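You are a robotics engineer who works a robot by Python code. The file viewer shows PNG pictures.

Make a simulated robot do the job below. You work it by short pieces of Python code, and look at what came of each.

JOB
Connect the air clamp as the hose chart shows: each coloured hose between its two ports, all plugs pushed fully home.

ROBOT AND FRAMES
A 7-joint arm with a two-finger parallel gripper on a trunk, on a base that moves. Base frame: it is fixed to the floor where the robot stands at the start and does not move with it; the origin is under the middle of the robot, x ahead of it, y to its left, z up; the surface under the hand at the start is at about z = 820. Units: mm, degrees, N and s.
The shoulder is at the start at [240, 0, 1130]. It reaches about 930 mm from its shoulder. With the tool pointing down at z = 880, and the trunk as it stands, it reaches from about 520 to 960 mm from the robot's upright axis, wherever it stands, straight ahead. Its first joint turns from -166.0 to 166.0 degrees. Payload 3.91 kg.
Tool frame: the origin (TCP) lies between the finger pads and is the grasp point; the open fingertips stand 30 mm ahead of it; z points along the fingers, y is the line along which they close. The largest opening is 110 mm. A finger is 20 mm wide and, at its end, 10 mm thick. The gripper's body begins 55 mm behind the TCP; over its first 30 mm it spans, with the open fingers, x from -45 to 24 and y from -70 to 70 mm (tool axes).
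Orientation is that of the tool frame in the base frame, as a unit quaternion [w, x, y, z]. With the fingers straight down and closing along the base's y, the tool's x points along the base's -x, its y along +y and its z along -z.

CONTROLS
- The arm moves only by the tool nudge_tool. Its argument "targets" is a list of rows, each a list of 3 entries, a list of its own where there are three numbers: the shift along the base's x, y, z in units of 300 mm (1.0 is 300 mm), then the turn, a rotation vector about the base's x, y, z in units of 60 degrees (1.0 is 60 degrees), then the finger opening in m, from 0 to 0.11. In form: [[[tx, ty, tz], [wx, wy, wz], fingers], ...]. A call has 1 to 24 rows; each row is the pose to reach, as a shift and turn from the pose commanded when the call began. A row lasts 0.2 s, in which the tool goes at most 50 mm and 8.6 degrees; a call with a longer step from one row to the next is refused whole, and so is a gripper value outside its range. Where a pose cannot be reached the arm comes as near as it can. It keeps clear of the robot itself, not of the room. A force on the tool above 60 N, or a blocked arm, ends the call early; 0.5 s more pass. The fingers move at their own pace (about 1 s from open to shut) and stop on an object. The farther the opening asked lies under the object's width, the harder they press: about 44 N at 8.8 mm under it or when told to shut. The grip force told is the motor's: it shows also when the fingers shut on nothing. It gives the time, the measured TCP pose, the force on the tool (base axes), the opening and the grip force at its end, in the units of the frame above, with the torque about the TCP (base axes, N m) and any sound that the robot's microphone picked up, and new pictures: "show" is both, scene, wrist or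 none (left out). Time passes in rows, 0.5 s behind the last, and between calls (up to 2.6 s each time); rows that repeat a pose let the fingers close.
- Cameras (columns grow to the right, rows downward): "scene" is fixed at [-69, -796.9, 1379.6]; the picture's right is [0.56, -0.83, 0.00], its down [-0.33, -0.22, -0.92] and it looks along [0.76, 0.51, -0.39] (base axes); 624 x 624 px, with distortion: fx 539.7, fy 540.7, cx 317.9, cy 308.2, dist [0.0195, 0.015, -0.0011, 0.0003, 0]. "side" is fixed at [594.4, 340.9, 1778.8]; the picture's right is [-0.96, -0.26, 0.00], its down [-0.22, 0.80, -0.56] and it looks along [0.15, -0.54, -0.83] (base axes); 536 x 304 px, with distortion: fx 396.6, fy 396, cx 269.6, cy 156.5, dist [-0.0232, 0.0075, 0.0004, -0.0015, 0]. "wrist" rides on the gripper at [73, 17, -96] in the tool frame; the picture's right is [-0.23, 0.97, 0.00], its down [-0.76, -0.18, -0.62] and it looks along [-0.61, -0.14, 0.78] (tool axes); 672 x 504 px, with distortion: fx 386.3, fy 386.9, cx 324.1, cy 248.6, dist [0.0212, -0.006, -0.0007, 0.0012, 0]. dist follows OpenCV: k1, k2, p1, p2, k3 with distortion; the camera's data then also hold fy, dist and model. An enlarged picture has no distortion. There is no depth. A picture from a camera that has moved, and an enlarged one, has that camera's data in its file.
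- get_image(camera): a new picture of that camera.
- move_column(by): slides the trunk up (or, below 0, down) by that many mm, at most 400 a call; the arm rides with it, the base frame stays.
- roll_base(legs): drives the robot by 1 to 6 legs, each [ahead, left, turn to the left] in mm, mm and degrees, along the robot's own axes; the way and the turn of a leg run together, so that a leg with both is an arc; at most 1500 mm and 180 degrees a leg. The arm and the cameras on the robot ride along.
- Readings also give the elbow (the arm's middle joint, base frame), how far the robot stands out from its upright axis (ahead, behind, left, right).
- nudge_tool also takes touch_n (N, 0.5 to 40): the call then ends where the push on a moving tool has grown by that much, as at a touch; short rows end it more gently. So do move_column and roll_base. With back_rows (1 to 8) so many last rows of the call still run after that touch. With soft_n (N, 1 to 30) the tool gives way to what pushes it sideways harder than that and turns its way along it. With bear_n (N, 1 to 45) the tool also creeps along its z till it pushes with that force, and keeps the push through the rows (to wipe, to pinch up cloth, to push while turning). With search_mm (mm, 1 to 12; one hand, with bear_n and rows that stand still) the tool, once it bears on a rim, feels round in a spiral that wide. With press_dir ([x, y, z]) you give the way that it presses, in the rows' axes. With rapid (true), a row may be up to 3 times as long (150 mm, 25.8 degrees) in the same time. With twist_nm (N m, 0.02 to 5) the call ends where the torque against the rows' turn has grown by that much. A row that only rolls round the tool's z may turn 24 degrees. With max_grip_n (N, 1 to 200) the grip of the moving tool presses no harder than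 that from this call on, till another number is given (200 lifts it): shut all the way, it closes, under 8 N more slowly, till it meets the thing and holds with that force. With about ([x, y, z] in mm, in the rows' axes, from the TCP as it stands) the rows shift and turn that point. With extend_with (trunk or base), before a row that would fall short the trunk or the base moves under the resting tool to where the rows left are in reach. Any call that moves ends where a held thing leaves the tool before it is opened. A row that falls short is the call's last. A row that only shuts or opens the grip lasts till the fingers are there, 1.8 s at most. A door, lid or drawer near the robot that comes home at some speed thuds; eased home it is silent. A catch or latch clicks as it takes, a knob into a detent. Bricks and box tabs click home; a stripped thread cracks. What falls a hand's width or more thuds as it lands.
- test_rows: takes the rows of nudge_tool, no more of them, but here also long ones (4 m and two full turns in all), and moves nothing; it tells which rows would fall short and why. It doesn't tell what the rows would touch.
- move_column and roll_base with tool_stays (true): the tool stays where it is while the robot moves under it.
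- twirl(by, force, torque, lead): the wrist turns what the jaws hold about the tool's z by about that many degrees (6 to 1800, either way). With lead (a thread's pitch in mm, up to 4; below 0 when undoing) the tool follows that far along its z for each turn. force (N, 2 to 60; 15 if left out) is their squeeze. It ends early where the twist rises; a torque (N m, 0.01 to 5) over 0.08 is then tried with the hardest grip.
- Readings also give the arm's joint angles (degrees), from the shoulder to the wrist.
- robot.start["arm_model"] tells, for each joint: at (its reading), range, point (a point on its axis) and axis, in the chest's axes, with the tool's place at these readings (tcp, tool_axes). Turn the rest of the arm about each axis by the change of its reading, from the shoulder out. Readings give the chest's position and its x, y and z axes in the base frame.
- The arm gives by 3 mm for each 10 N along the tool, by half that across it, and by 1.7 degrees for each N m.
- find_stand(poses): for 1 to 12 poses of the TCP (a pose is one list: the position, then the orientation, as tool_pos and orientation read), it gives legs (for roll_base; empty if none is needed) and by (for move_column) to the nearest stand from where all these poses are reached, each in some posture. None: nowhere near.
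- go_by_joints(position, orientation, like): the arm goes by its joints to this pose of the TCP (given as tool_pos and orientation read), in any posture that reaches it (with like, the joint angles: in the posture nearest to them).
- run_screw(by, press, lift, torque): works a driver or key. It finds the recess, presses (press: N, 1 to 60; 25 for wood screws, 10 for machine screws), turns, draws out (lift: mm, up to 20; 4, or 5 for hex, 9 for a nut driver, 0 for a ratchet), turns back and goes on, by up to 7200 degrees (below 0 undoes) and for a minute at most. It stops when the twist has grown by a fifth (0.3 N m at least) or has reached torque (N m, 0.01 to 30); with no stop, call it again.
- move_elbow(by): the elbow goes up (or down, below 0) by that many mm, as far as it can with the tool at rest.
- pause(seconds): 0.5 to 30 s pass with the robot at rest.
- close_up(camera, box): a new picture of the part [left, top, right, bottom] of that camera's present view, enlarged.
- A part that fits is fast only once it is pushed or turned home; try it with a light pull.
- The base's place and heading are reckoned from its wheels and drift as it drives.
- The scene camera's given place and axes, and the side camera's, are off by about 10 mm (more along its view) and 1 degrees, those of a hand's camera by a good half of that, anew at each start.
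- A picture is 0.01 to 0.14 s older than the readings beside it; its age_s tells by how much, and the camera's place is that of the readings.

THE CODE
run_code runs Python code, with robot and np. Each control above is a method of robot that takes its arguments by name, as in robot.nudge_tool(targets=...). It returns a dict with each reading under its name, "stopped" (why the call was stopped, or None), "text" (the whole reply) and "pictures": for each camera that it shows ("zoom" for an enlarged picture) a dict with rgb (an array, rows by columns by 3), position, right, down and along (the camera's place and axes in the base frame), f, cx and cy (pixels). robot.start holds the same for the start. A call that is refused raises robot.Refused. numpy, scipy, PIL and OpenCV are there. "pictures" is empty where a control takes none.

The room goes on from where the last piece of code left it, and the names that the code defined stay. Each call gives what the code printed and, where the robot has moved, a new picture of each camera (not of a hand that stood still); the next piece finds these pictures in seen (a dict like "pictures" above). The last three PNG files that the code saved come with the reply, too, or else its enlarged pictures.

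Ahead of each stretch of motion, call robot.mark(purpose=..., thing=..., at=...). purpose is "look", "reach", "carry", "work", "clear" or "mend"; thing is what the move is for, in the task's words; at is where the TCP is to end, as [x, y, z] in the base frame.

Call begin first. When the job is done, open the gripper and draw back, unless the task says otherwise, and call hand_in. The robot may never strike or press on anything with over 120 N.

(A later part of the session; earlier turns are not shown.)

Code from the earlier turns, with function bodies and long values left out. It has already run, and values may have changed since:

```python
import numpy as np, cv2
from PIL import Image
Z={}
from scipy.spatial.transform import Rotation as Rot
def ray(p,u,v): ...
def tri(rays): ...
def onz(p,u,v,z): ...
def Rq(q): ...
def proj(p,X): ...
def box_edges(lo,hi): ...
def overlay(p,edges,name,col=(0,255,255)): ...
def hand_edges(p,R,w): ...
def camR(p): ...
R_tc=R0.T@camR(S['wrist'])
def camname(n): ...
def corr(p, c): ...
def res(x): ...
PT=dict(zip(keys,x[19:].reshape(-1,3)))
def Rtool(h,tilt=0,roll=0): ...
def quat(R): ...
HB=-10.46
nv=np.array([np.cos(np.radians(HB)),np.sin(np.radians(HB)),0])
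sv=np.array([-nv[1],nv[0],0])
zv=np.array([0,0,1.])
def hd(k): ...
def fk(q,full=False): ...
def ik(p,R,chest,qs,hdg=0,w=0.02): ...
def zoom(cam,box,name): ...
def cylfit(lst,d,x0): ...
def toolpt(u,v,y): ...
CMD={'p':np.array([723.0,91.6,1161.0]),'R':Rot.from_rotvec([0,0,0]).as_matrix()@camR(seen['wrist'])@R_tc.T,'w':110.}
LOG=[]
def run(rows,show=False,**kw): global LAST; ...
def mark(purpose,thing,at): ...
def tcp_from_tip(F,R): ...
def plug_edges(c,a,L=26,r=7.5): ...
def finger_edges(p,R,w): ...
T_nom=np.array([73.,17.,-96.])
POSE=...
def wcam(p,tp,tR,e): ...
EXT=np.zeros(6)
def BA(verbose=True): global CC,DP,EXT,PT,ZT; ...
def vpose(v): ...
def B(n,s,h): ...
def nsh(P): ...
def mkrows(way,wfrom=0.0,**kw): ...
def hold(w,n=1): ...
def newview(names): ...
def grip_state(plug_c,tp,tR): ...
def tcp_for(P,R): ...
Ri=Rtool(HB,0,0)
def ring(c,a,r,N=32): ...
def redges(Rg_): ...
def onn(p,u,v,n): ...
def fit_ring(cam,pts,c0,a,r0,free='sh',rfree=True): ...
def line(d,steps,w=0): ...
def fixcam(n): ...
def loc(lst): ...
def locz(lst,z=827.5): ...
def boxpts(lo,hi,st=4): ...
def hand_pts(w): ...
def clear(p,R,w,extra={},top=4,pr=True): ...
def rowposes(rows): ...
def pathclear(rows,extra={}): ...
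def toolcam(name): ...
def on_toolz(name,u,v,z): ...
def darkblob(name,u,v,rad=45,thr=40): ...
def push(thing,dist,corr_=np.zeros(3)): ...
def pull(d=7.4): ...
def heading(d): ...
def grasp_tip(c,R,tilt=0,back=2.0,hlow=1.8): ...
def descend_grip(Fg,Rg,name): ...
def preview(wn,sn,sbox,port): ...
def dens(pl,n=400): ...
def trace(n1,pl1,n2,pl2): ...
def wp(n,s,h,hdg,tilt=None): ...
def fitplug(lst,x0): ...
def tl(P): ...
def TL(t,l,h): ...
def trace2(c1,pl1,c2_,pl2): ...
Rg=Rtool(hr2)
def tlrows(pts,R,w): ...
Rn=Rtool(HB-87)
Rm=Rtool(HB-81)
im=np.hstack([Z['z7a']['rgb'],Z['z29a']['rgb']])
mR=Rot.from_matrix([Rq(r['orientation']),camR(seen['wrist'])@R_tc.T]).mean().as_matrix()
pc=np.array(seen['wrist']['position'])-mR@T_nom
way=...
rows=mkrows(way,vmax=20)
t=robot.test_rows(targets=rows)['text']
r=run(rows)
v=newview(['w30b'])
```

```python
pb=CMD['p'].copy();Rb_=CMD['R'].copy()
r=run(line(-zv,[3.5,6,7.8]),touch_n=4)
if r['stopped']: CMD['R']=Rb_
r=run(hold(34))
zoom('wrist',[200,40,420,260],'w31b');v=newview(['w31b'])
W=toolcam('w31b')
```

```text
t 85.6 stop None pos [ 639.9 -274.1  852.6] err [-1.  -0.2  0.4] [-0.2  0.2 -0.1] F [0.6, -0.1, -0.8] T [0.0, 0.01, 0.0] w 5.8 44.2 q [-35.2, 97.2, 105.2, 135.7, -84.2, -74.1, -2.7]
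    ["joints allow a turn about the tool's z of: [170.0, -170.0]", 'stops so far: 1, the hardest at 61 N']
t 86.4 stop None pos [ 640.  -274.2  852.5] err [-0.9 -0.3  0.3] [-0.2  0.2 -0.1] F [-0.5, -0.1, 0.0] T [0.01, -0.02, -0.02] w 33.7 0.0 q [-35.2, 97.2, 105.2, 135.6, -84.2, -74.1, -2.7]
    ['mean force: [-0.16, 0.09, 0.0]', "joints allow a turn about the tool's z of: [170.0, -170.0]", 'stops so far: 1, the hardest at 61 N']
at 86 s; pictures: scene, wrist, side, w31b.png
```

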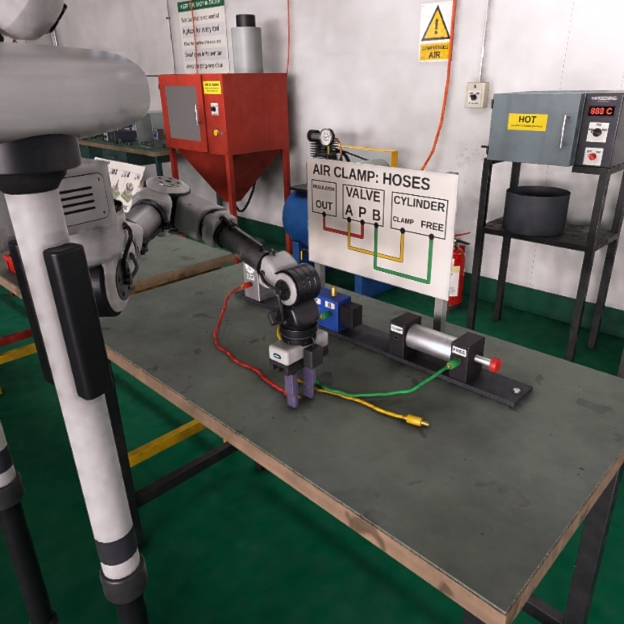

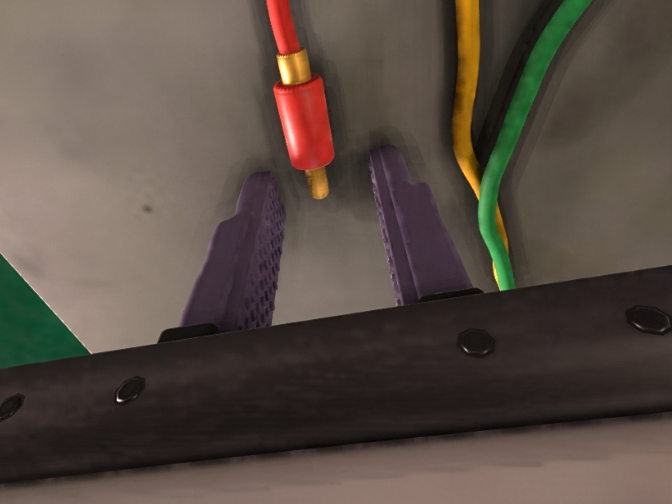

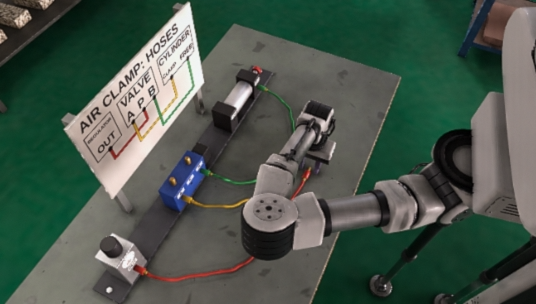

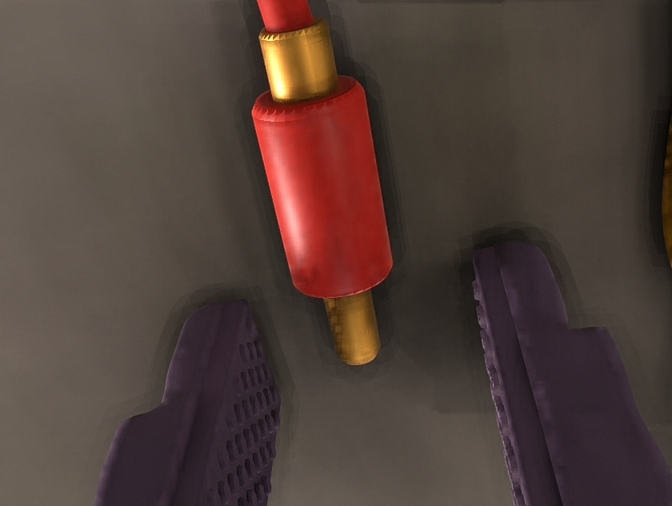

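```python
pr,pf,pt=[on_toolz('w31b',u,vv,24.7) for u,vv in ((308,99),(342,273),(357,350))]
print(pr,pf,pt,np.linalg.norm(pf-pr))
ct=(pr+pf)/2;dt=pt-pr
r2=CMD['p']+CMD['R']@ct;r2[2]=827.5;hr2=heading(CMD['R']@dt);print(nsh(r2),hr2-HB)
Rg=Rtool(hr2);Fg=grasp_tip(r2,Rg,hlow=1.8)
mark('reach','red hose, right plug',tcp_from_tip(Fg,Rg))
rows=mkrows([(tcp_from_tip(Fg,Rg),Rg,34)],vmax=9,ease=False)
r=run(rows)
r=run(hold(0))
zoom('wrist',[255,125,425,265],'w32a');v=newview(['w32a'])
tp,tR=vpose(v);INH=grip_state(r2,tp,tR);print(INH)
overlay(wcam(Z['w32a'],tp,tR,EXT),plug_edges(tp+tR@INH,-tR[:,0],L=24.5),'o1')
im=np.hstack([Z['w13a']['rgb'][:,120:430],Z['w32a']['rgb'][:,120:430]]);Image.fromarray(im).save('o2.png')
```

```text
[37.4  0.2 24.7] [13.2 -1.4 24.7] [ 0.3 -2.2 24.7] 24.303869585881582
[ 678.1 -127.7    7.5] -90.63704986286498
t 87.6 stop None pos [ 643.1 -245.9  852. ] err [-0.9  0.9  0.2] [-0.3  0.2  0.1] F [-0.6, 0.3, 0.0] T [0.02, 0.0, 0.04] w 33.7 0.2 q [-40.5, 97.8, 105.8, 137.4, -83.7, -73.4, 4.3]
    ["joints allow a turn about the tool's z of: [160.0, -180.0]", 'stops so far: 1, the hardest at 61 N']
t 88.6 stop None pos [ 643.1 -245.9  851.9] err [-0.9  0.9  0.1] [-0.3  0.2  0.1] F [0.0, -0.6, 0.2] T [0.03, 0.02, 0.02] w 13.4 44.0 q [-40.5, 97.8, 105.8, 137.4, -83.7, -73.4, 4.3]
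    ['mean force: [0.1, -0.08, 0.01]', "joints allow a turn about the tool's z of: [160.0, -180.0]", 'stops so far: 1, the hardest at 61 N']
[-1.9  0.  24.3]
at 89 s; pictures: scene, wrist, side, w32a.png, o1.png, o2.png
```

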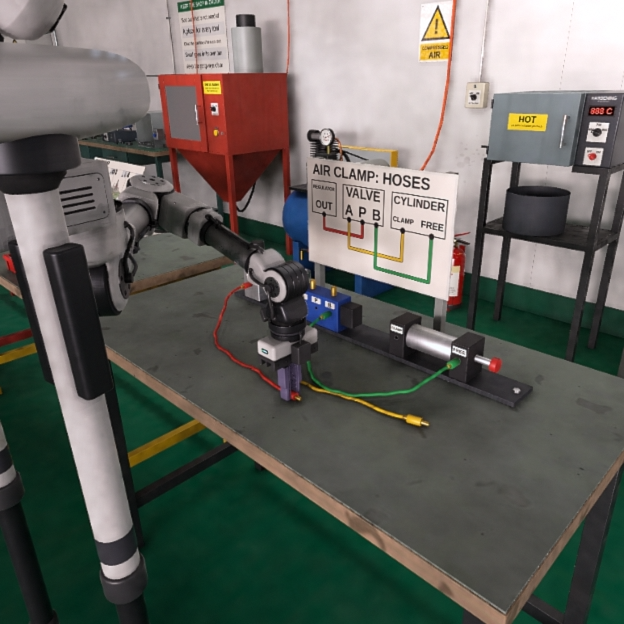

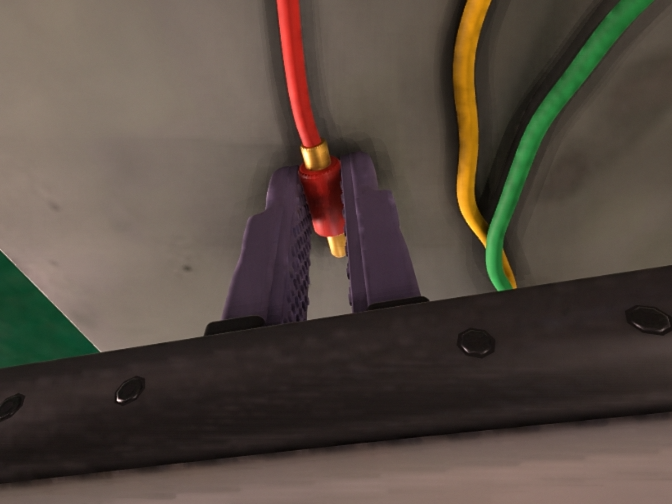

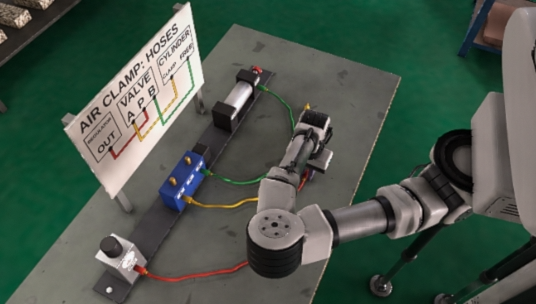

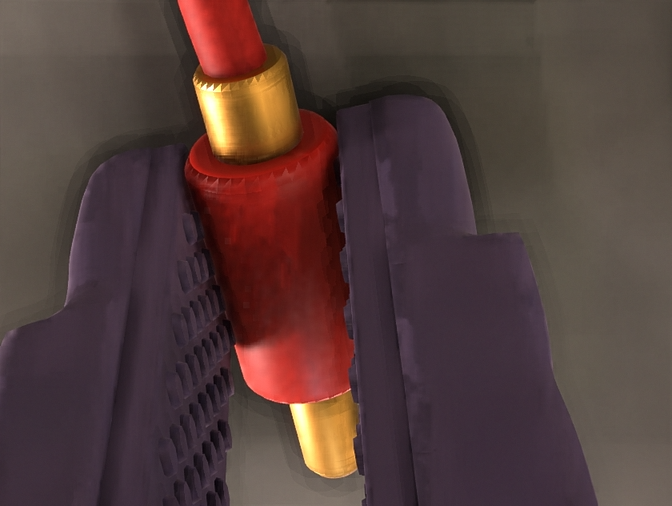

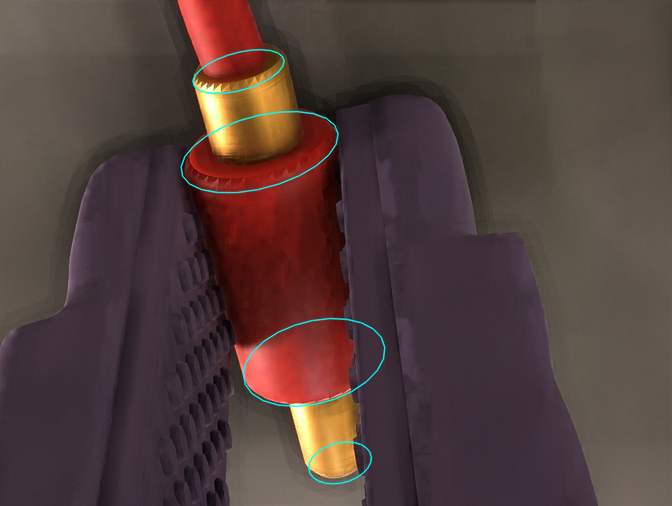

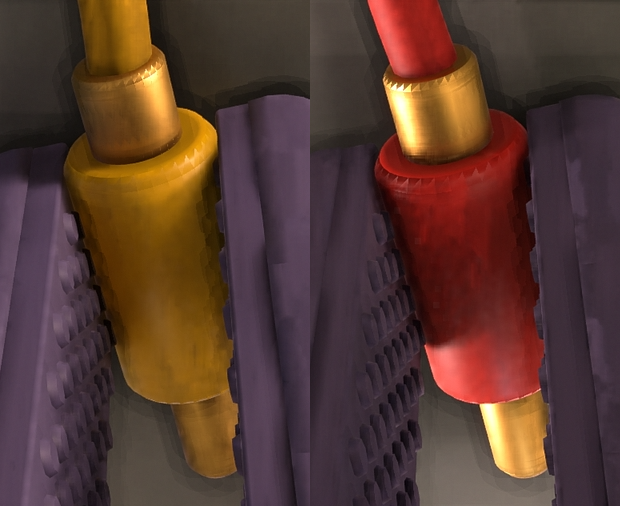

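```python
CMD['p']=CMD['p']+np.array([-.7,.4,-.3]);CMD['R']=Rot.from_rotvec(np.radians([-.2,.15,-.05])).as_matrix()@CMD['R']
INH=np.array([-2.0,0,24.5]);TILT=0
port=PT['P'];pn=nsh(port);print(pn)
mark('carry','red hose, right plug to P',tcp_for(port-12*nv,Ri))
way=[wp(684,-118,55,-84),wp(745,-15,105,-48),wp(825,46,90,-14),wp(872,pn[1],61,-1),wp(895.5,pn[1]+.2,54.6,0)]
rows=mkrows(way,vmax=28,wmax=7)
t=robot.test_rows(targets=rows)['text'];print(len(rows),t);pathclear(rows,{'gB':((850,-5,0),(933,19,63)),'yA':((850,85,0),(933,108,63)),'hoses':((740,-120,0),(850,90,48))})
if t.startswith('every'):
    r=run(rows)
    v,W=preview('w33a','z33a',[280,285,340,345],port)
```

```text
[932.4  55.5  54.9]
17 every row is in reach
[(15.1, 'fing', 'table'), (38.6, 'fing', 'table'), (37.6, 'fing', 'hoses'), (36.8, 'fing', 'hoses'), (38.7, 'fing', 'hoses'), (43.6, 'fing', 'hoses'), (49.4, 'fing', 'hoses'), (51.5, 'fing', 'hoses'), (50.8, 'fing', 'hoses'), (48.9, 'fing', 'hoses'), (45.8, 'fing', 'hoses'), (41.8, 'fing', 'hoses'), (33.3, 'fing', 'gB'), (19.0, 'fing', 'gB'), (10.8, 'fing', 'hoses'), (12.4, 'fing', 'yA'), (12.8, 'fing', 'yA')]
t 92.5 stop None pos [ 888.2 -106.9  899.1] err [-0.6  0.6  0. ] [ 0.5  0.1 -0.3] F [0.0, 0.3, 0.0] T [0.0, 0.01, -0.01] w 13.4 44.3 q [-46.3, 100.3, 102.5, 96.1, -98.9, -77.0, -37.0]
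    ["joints allow a turn about the tool's z of: [210.0, -140.0]", 'stops so far: 1, the hardest at 61 N']
plug [895.4  55.8  54.6] port [932.4  55.5  54.9]
at 92 s; pictures: scene, wrist, side, o1.png, o2.png, o3.png
```

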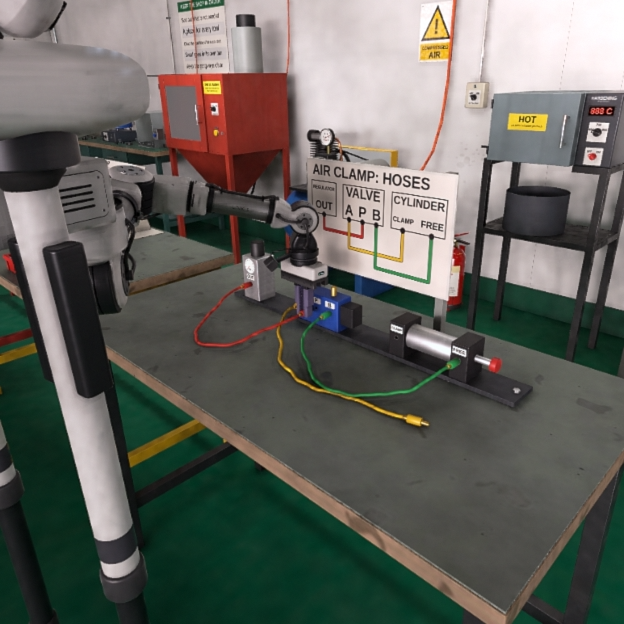

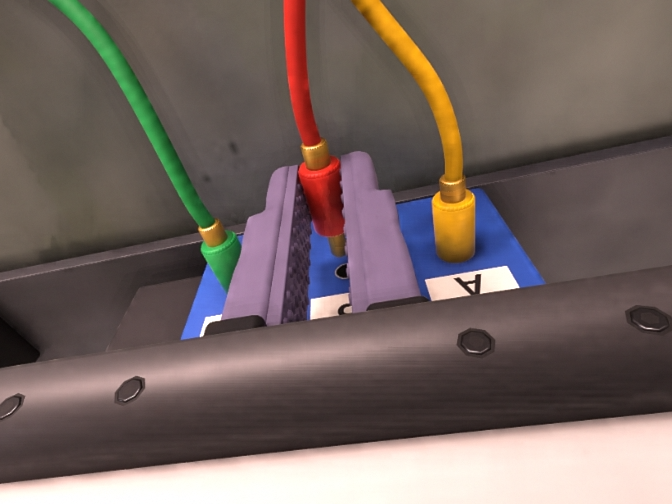

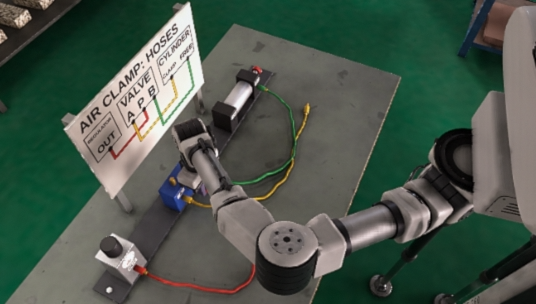

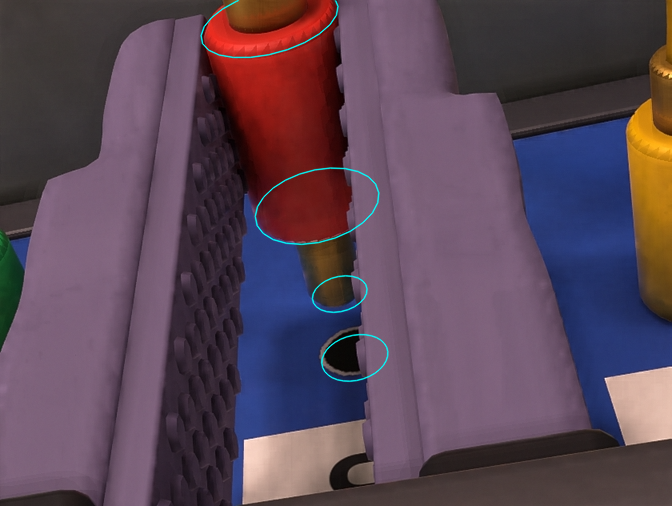

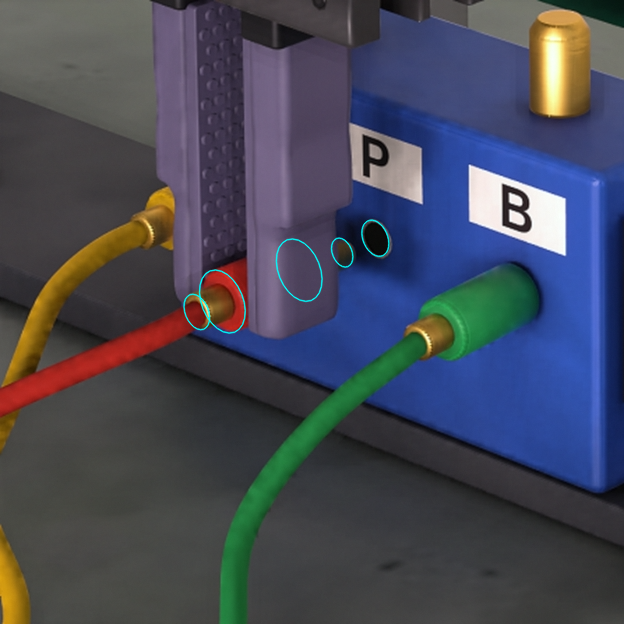

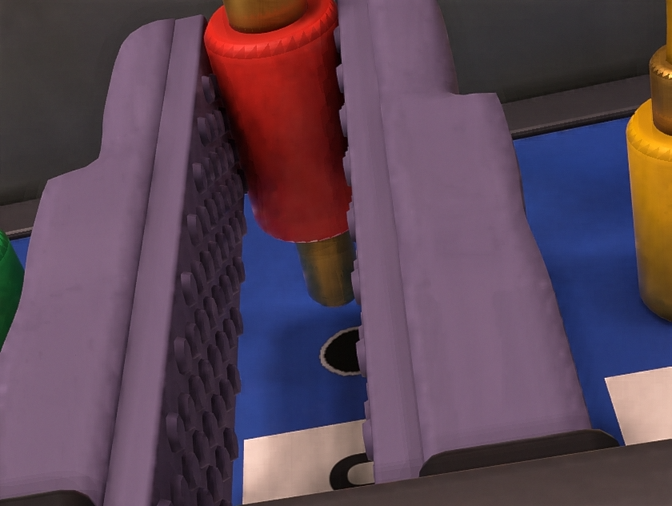

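```python
r=push('red hose, push plug into P',25.2,-0.2*sv)
if 'snap' in r['text'] and not r['stopped']:
    r=pull(8.6)
zoom('scene',[295,295,345,345],'z34a');zoom('scene',[380,395,440,445],'z34b');zoom('side',[280,90,330,135],'s34b')
im=np.hstack([Z['z12a']['rgb'],Z['z34a']['rgb']]);Image.fromarray(im).save('o1.png')
```

```text
t 94.7 stop None pos [ 913.1 -111.7  900.4] err [-5.1  1.4  1.3] [ 0.4  0.8 -0.2] F [-15.4, 5.2, 0.6] T [0.08, 0.35, 0.01] w 13.4 44.1 q [-42.5, 99.5, 102.9, 89.3, -100.2, -78.3, -33.9]
    ["joints allow a turn about the tool's z of: [200.0, -140.0]", 'heard: snap', 'stops so far: 1, the hardest at 61 N']
went [24.7  0.3  1.3] F n,s,z -16.088136148530893 2.317730628510048 0.6
t 95.6 stop None pos [ 912.6 -111.7  899.9] err [ 2.8 -0.1  0.8] [ 0.1 -0.4 -0.1] F [4.3, 1.3, -1.0] T [0.04, -0.09, 0.08] w 13.4 43.9 q [-43.5, 99.6, 102.6, 90.9, -99.3, -77.3, -34.8]
    ['mean force: [4.77, 0.35, -0.92]', "joints allow a turn about the tool's z of: [200.0, -150.0]", 'stops so far: 1, the hardest at 61 N']
pull F n,s,z 4.627189462549919 1.2101725817696403 -0.92
at 96 s; pictures: scene, wrist, side, z34b.png, s34b.png, o1.png
```

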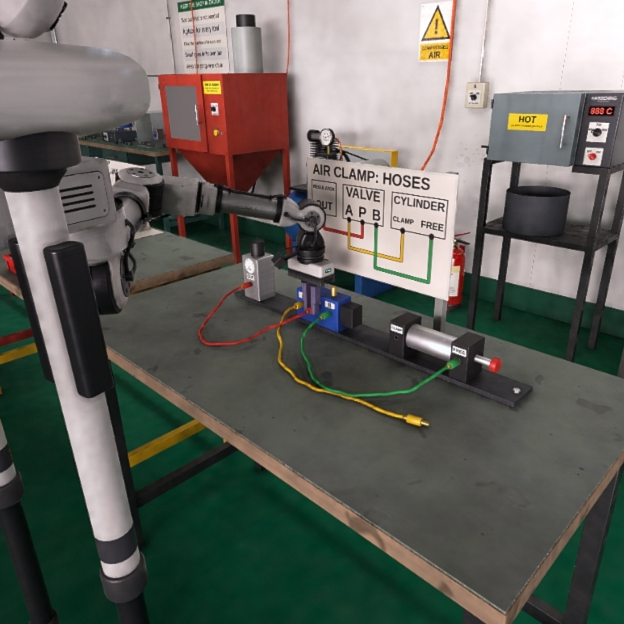

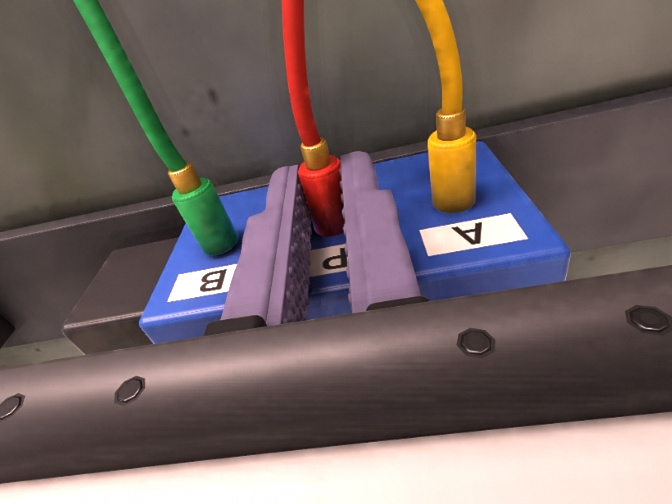

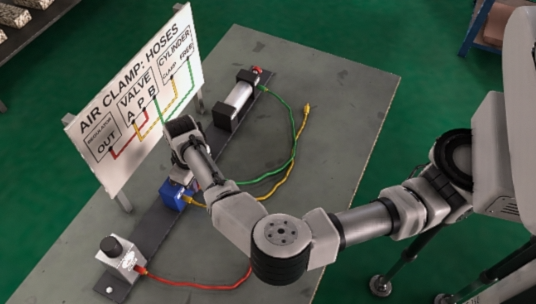

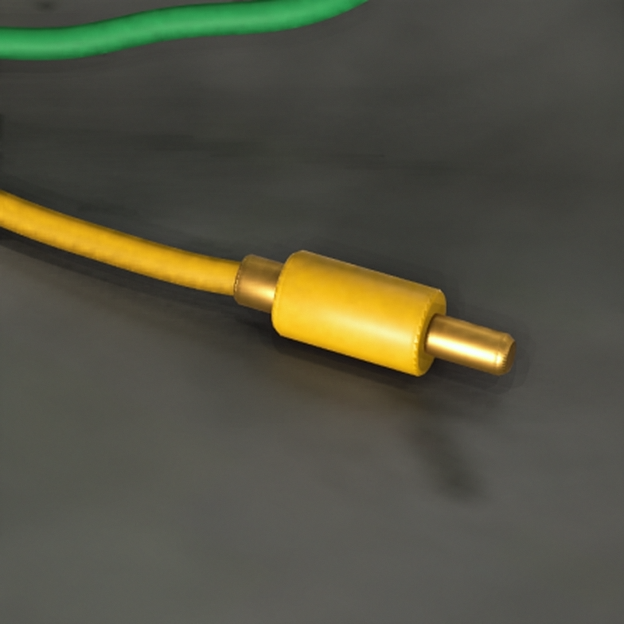

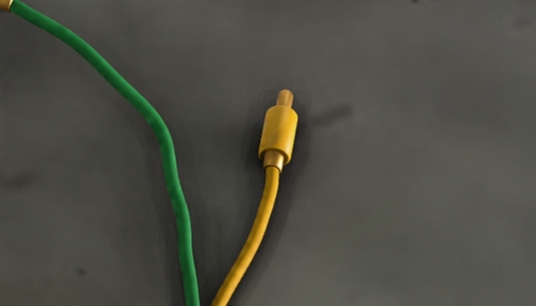

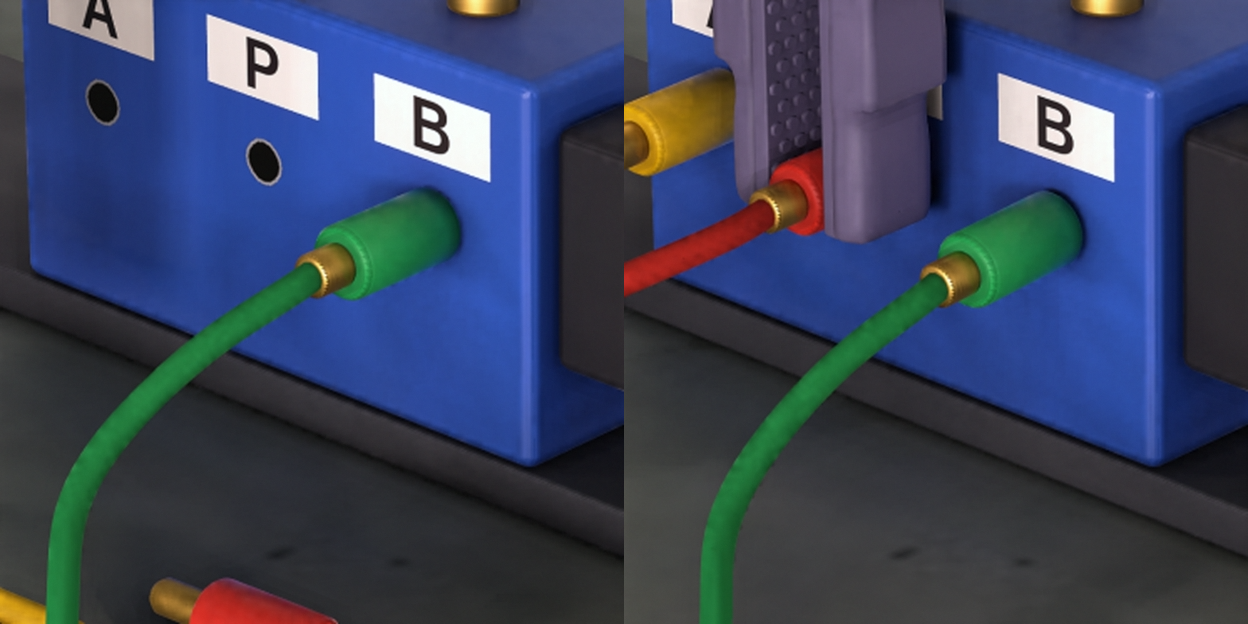

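```python
zoom('wrist',[140,150,280,275],'w34c');zoom('wrist',[390,95,530,220],'w34d');v=newview(['w34c','w34d'])
POSE[v]=(CMD['p']+2.3*nv,POSE[v][1])
tp,tR=vpose(v)
for nm,port in (('w34c','B'),('w34d','A')):
    overlay(wcam(Z[nm],tp,tR,EXT),plug_edges(PT[port]-12.3*nv,nv,L=24.5),'o_'+nm)
overlay(fixcam('z34a'),plug_edges(PT['B']-12.3*nv,nv,L=24.5),'o3')
```

```text
at 96 s; pictures: o_w34c.png, o_w34d.png, o3.png
```

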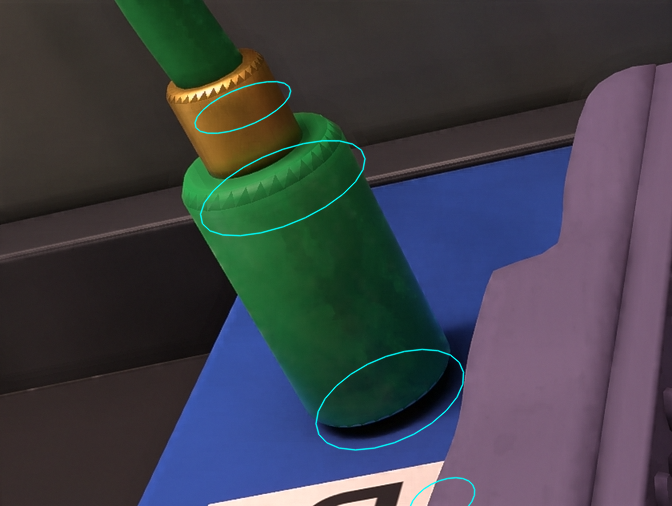

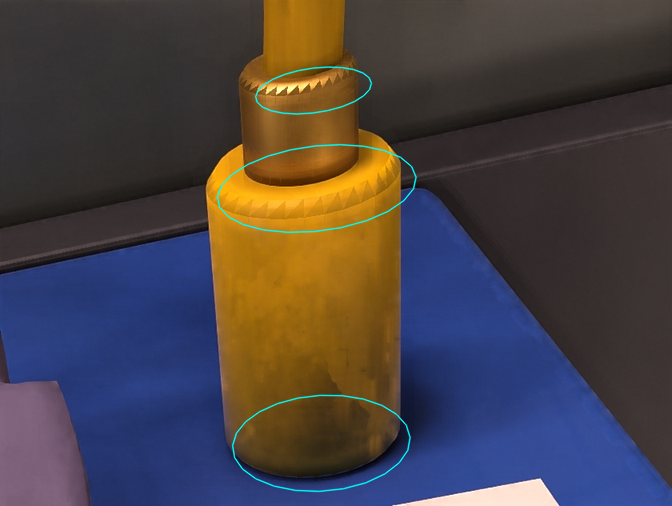

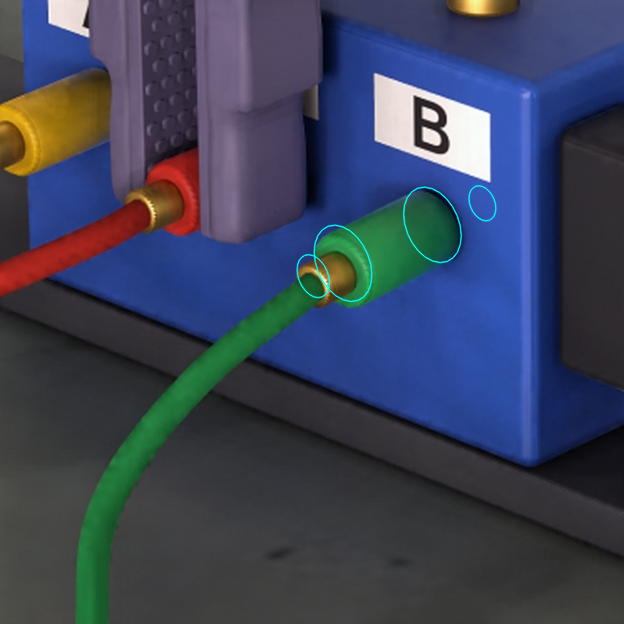

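```python
mark('clear','red hose plug in P',CMD['p']+22*zv)
r=run(hold(24))
tgt=tcp_for(B(919.4,10.4,54.4),Ri)
mark('mend','green hose, plug in B: press it home again',tgt)
p=CMD['p'].copy();print(nsh(p),nsh(tgt))
way=[(p+19*zv,Ri,24),((p+tgt)/2+25*zv-1*nv,Ri,24),(tgt+19*zv,Ri,24),(tgt+8*zv,Ri,24),(tgt,Ri,24)]
rows=mkrows(way,vmax=9)
for p_,R_,w_ in rowposes(rows): print(nsh(p_+30*R_[:,2]),end=' ')
r=run(rows)
zoom('wrist',[255,125,425,265],'w35a');v=newview(['w35a'])
overlay(wcam(Z['w35a'],*vpose(v),EXT),plug_edges(B(919.4,10.4,54.4),nv,L=24.5),'o1')
```

```text
t 97.0 stop None pos [ 912.7 -111.7  899.9] err [ 2.9 -0.1  0.8] [ 0.1 -0.4 -0.1] F [0.3, -0.7, 0.4] T [0.01, -0.02, 0.01] w 23.7 0.1 q [-43.4, 99.5, 102.6, 90.7, -99.2, -77.3, -34.8]
    ['mean force: [-0.01, -0.09, -0.13]', "joints allow a turn about the tool's z of: [200.0, -140.0]", 'stops so far: 1, the hardest at 61 N']
[914.9  55.5  79.1] [917.4  10.4  78.9]
[914.9  55.5  53.9] [914.9  55.5  61.9] [914.9  55.5  68. ] [914.8  51.1  71.1] [914.9  41.4  73.3] [915.2  32.   74. ] [916.1  22.2  72.9] [917.1  13.2  70.5] [917.4  10.4  66.7] [917.4  10.4  57.9] [917.4  10.4  51.8] [917.4  10.4  48.9] t 99.8 stop None pos [ 905.1 -155.9  899.9] err [1.1 0.4 1. ] [ 0.1 -0.   0. ] F [-0.3, -1.2, -0.1] T [0.04, 0.01, -0.02] w 23.7 0.0 q [-39.3, 98.9, 102.0, 91.8, -98.6, -78.1, -40.1]
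    ["joints allow a turn about the tool's z of: [210.0, -140.0]", 'stops so far: 1, the hardest at 61 N']
at 100 s; pictures: scene, wrist, side, w35a.png, o1.png
```

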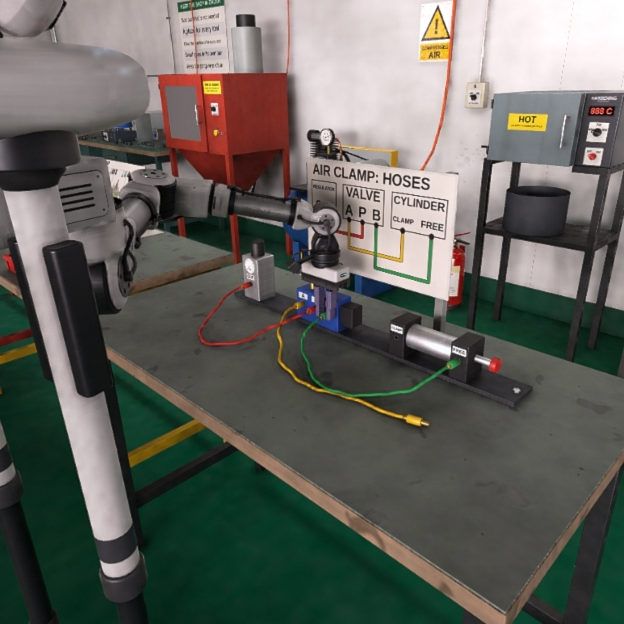

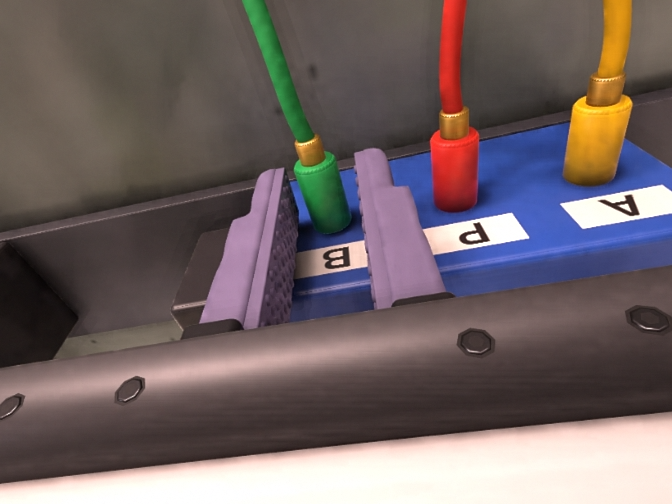

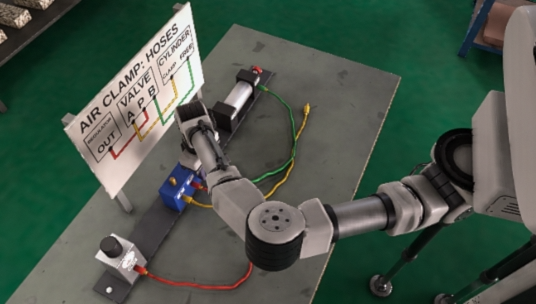

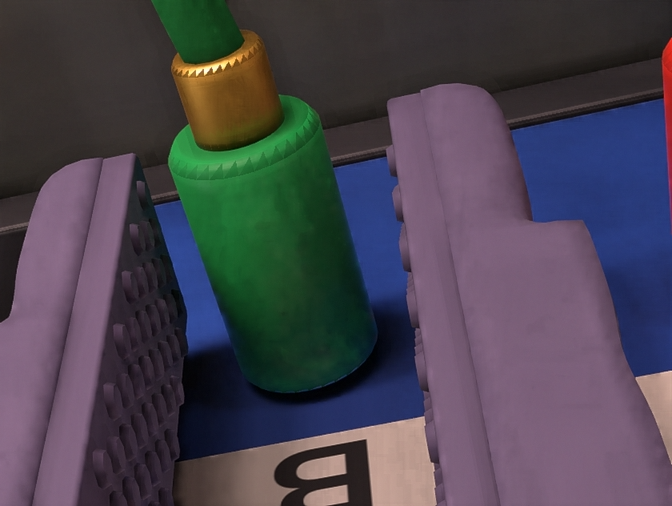

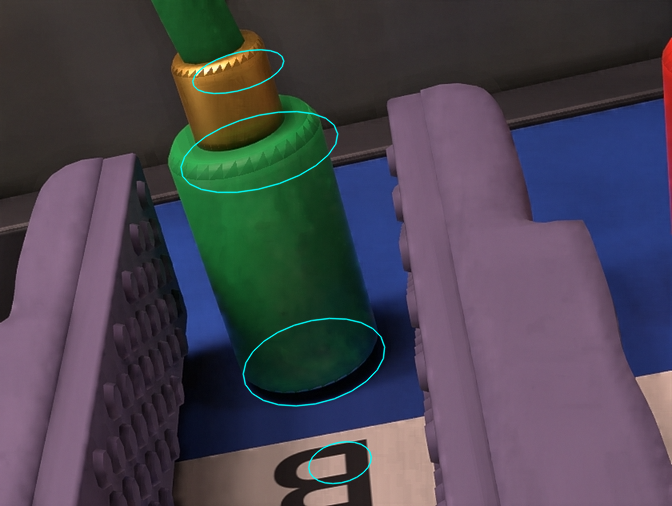

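```python
r=run(hold(0))
p1=CMD['p'].copy()
r=run(line(nv,[2,4,5.8,7.2]),touch_n=24)
F=np.array(r['force']);print('went',nsh(np.array(r['tool_pos']))-nsh(p1),'F',F@nv,F@sv,F[2])
zoom('wrist',[255,125,425,265],'w36a');zoom('scene',[295,295,345,345],'z36a')
```

```text
t 100.8 stop None pos [ 904.9 -155.9  899.9] err [0.9 0.4 1. ] [ 0.1 -0.   0.1] F [-0.2, 0.2, -1.0] T [0.0, 0.0, 0.03] w 13.5 44.3 q [-39.3, 98.9, 102.0, 91.8, -98.6, -78.1, -40.1]
    ['mean force: [-0.14, 0.02, 0.04]', "joints allow a turn about the tool's z of: [210.0, -140.0]", 'stops so far: 1, the hardest at 61 N']
t 101.9 stop None pos [ 906.2 -156.5  900.1] err [-4.9  1.1  1.2] [ 0.2  1.  -0.3] F [-15.6, 1.5, 0.8] T [0.0, 0.34, -0.01] w 13.5 43.9 q [-38.5, 99.8, 102.7, 90.3, -100.5, -78.3, -38.9]
    ["joints allow a turn about the tool's z of: [210.0, -140.0]", 'stops so far: 1, the hardest at 61 N']
went [2.2 0.2 1.2] F -15.613081080044495 -1.3570921810830057 0.8
at 102 s; pictures: scene, wrist, side, w36a.png, z36a.png
```

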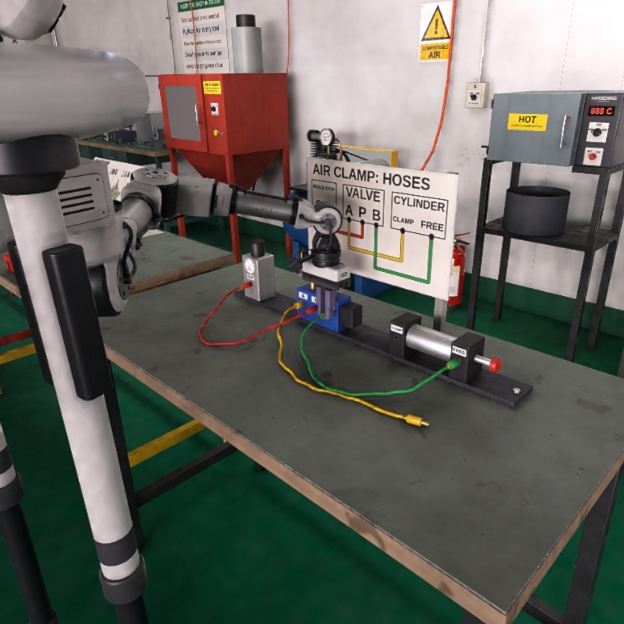

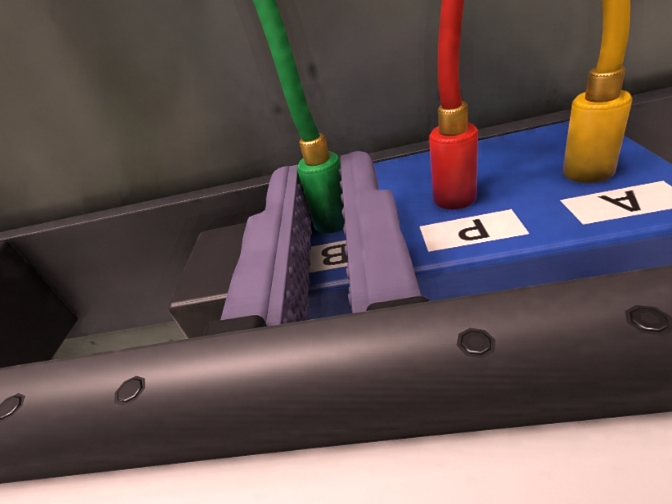

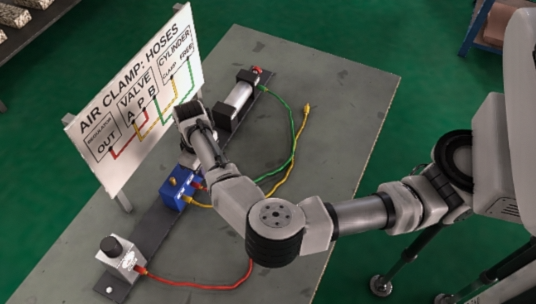

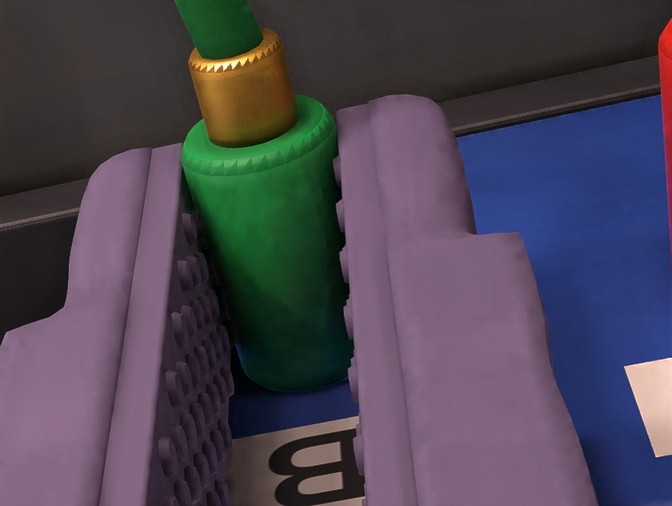

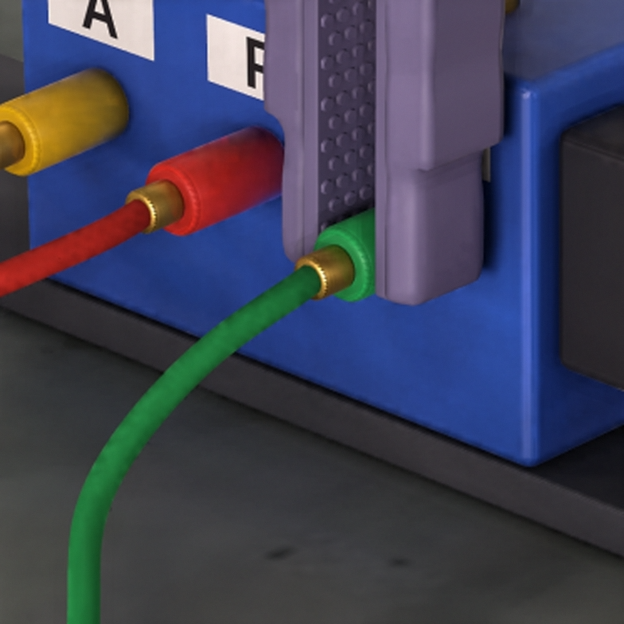

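```python
mark('work','green hose, light pull at B',CMD['p']-8.6*nv)
r=pull(8.6)
zoom('scene',[295,295,345,345],'z37a')
im=np.hstack([Z['z12a']['rgb'],Z['z37a']['rgb']]);Image.fromarray(im).save('o1.png')
Sc,Sd=fixcam('z34b'),fixcam('s34b')
c2,a2=fitplug([(Sc,-20,(245,279)),(Sc,25.3,(506,354)),(Sd,-20,(272,165)),(Sd,25.3,(285,95)),(Sc,12,(432,333)),(Sd,-12,(275,154))],[755,-350,7.5,-75,0])
zoom('scene',[270,330,440,440],'z37b');zoom('side',[200,70,330,215],'s37b')
```

```text
t 102.8 stop None pos [ 905.7 -157.2  898.6] err [ 3.  -1.1 -0.3] [ 0.2 -0.5 -0.1] F [7.6, -0.8, -0.6] T [-0.06, -0.12, -0.01] w 13.5 44.2 q [-39.4, 100.0, 102.4, 92.1, -99.4, -77.2, -40.1]
    ['mean force: [6.64, -1.37, -0.19]', "joints allow a turn about the tool's z of: [210.0, -140.0]", 'stops so far: 1, the hardest at 61 N']
pull F n,s,z 6.778377949535196 -0.14174756877993636 -0.19
fit [ 767.3 -350.5    7.4  -74.7   -1.2] res [0.91, -0.18, -0.17, 0.19, 0.37, 0.62, -0.19, -0.14, -0.51, -0.16, -0.04, -0.26]
at 103 s; pictures: scene, wrist, side, o1.png, z37b.png, s37b.png
```

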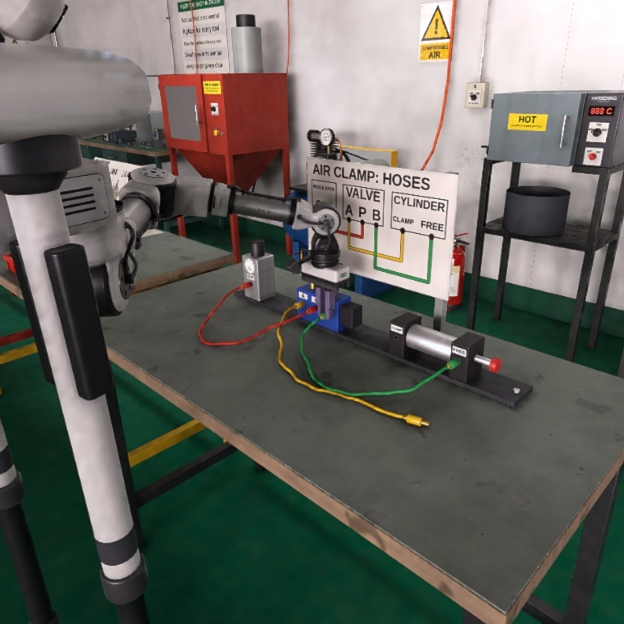

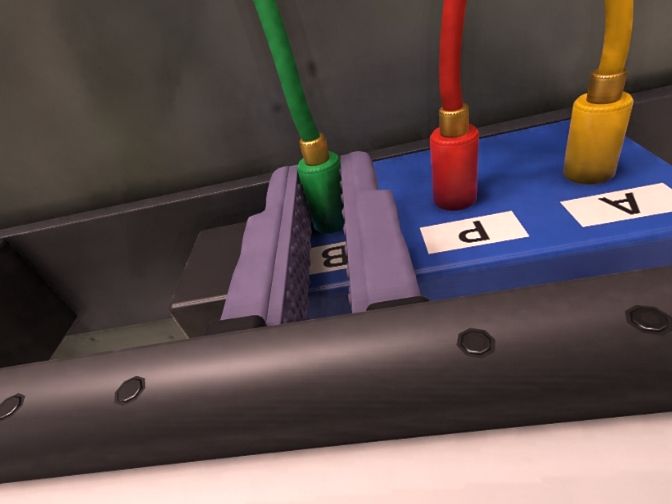

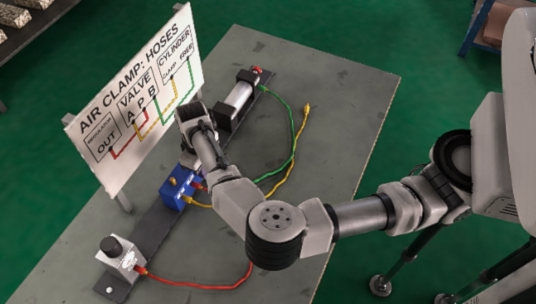

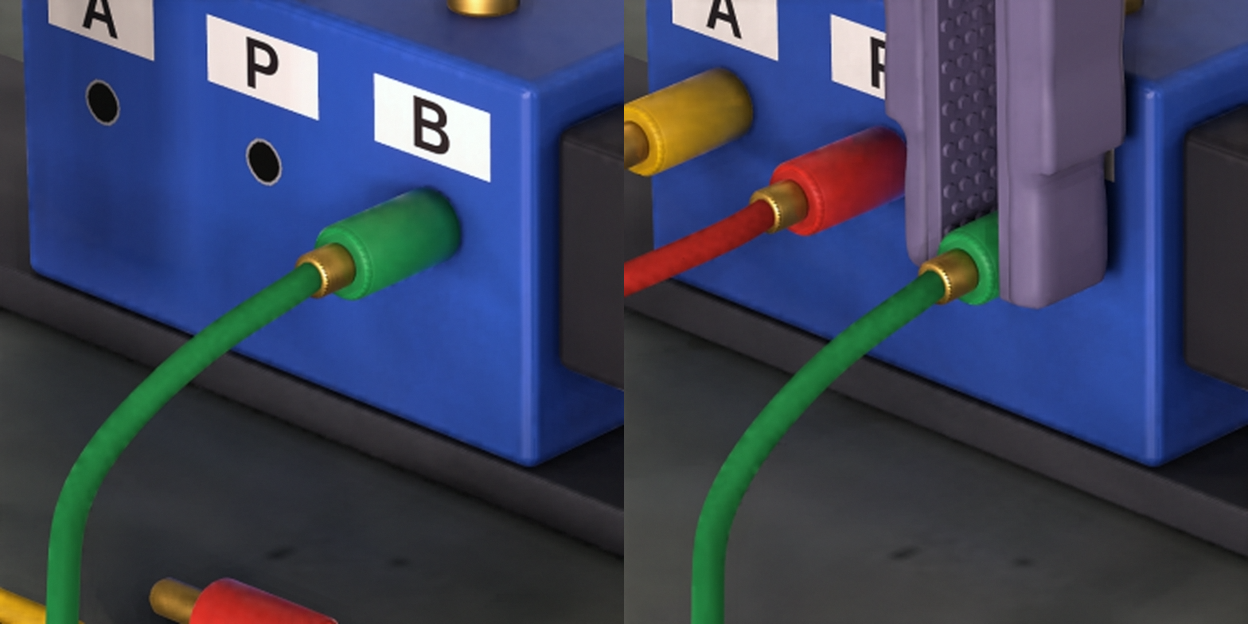

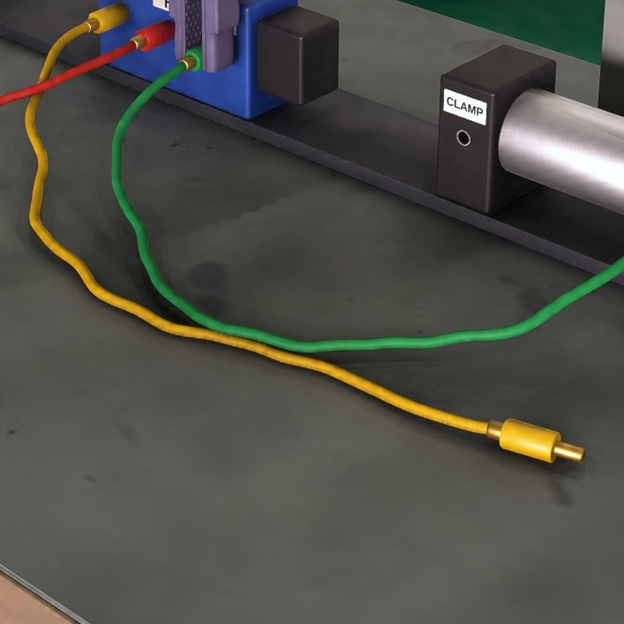

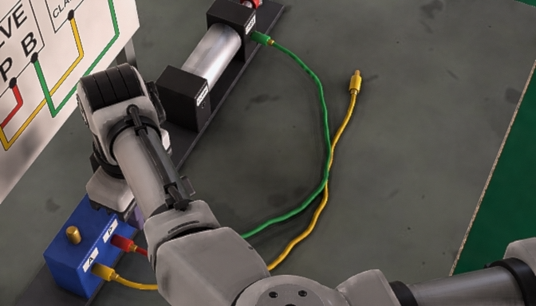

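```python
mark('clear','green hose plug in B',CMD['p']+40*zv-8*nv)
r=run(hold(26))
y2=c2.copy();y2[2]=827.5;hy=heading(a2)
Rg=Rtool(hy);Fg=grasp_tip(y2,Rg)
mark('reach','yellow hose, right plug',tcp_from_tip(Fg,Rg))
pre=tcp_from_tip(Fg+26*zv,Rg)
Ra=Rtool(HB-22);Rb=Rtool(hy+10)
way=[(CMD['p']+24*zv-3*nv,CMD['R'],26),(tcp_from_tip(B(880,-50,98),Ra),Ra,26),(tcp_from_tip(B(778,-310,75),Rb),Rb,26),(pre,Rg,26)]
rows=mkrows(way,vmax=38)
t=robot.test_rows(targets=rows)['text'];print(len(rows),t);pathclear(rows,{'gB':((850,-5,0),(933,19,63)),'gF':((780,-345,0),(933,-270,55))})
for p_,R_,w_ in rowposes(rows)[:3]: print(nsh(p_+30*R_[:,2]))
```

```text
t 104.0 stop None pos [ 905.6 -154.8  900. ] err [2.9 1.3 1.1] [ 0.2 -0.5 -0.1] F [-0.9, 0.5, 0.4] T [-0.02, -0.02, -0.01] w 25.5 0.1 q [-39.5, 99.9, 102.4, 92.1, -99.3, -77.3, -40.1]
    ['mean force: [0.75, -0.62, -0.15]', "joints allow a turn about the tool's z of: [210.0, -140.0]", 'stops so far: 1, the hardest at 61 N']
17 every row is in reach
[(2.0, 'fing', 'gB'), (12.8, 'fing', 'valve'), (19.3, 'fing', 'valve'), (27.9, 'fing', 'valve'), (40.5, 'fing', 'valve'), (54.0, 'fing', 'sol'), (69.9, 'fing', 'sol'), (82.2, 'fing', 'cap1'), (79.4, 'fing', 'cap1'), (67.4, 'fing', 'gF'), (42.1, 'fing', 'gF'), (30.0, 'fing', 'gF'), (25.6, 'fing', 'gF'), (20.5, 'fing', 'gF'), (4.5, 'fing', 'gF'), (-9.6, 'fing', 'gF'), (-7.3, 'fing', 'gF')]
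[914.5  10.6  65. ]
[909.8   7.9  79.4]
[901.3  -6.1  89.3]
at 104 s; pictures: scene, wrist, side
```

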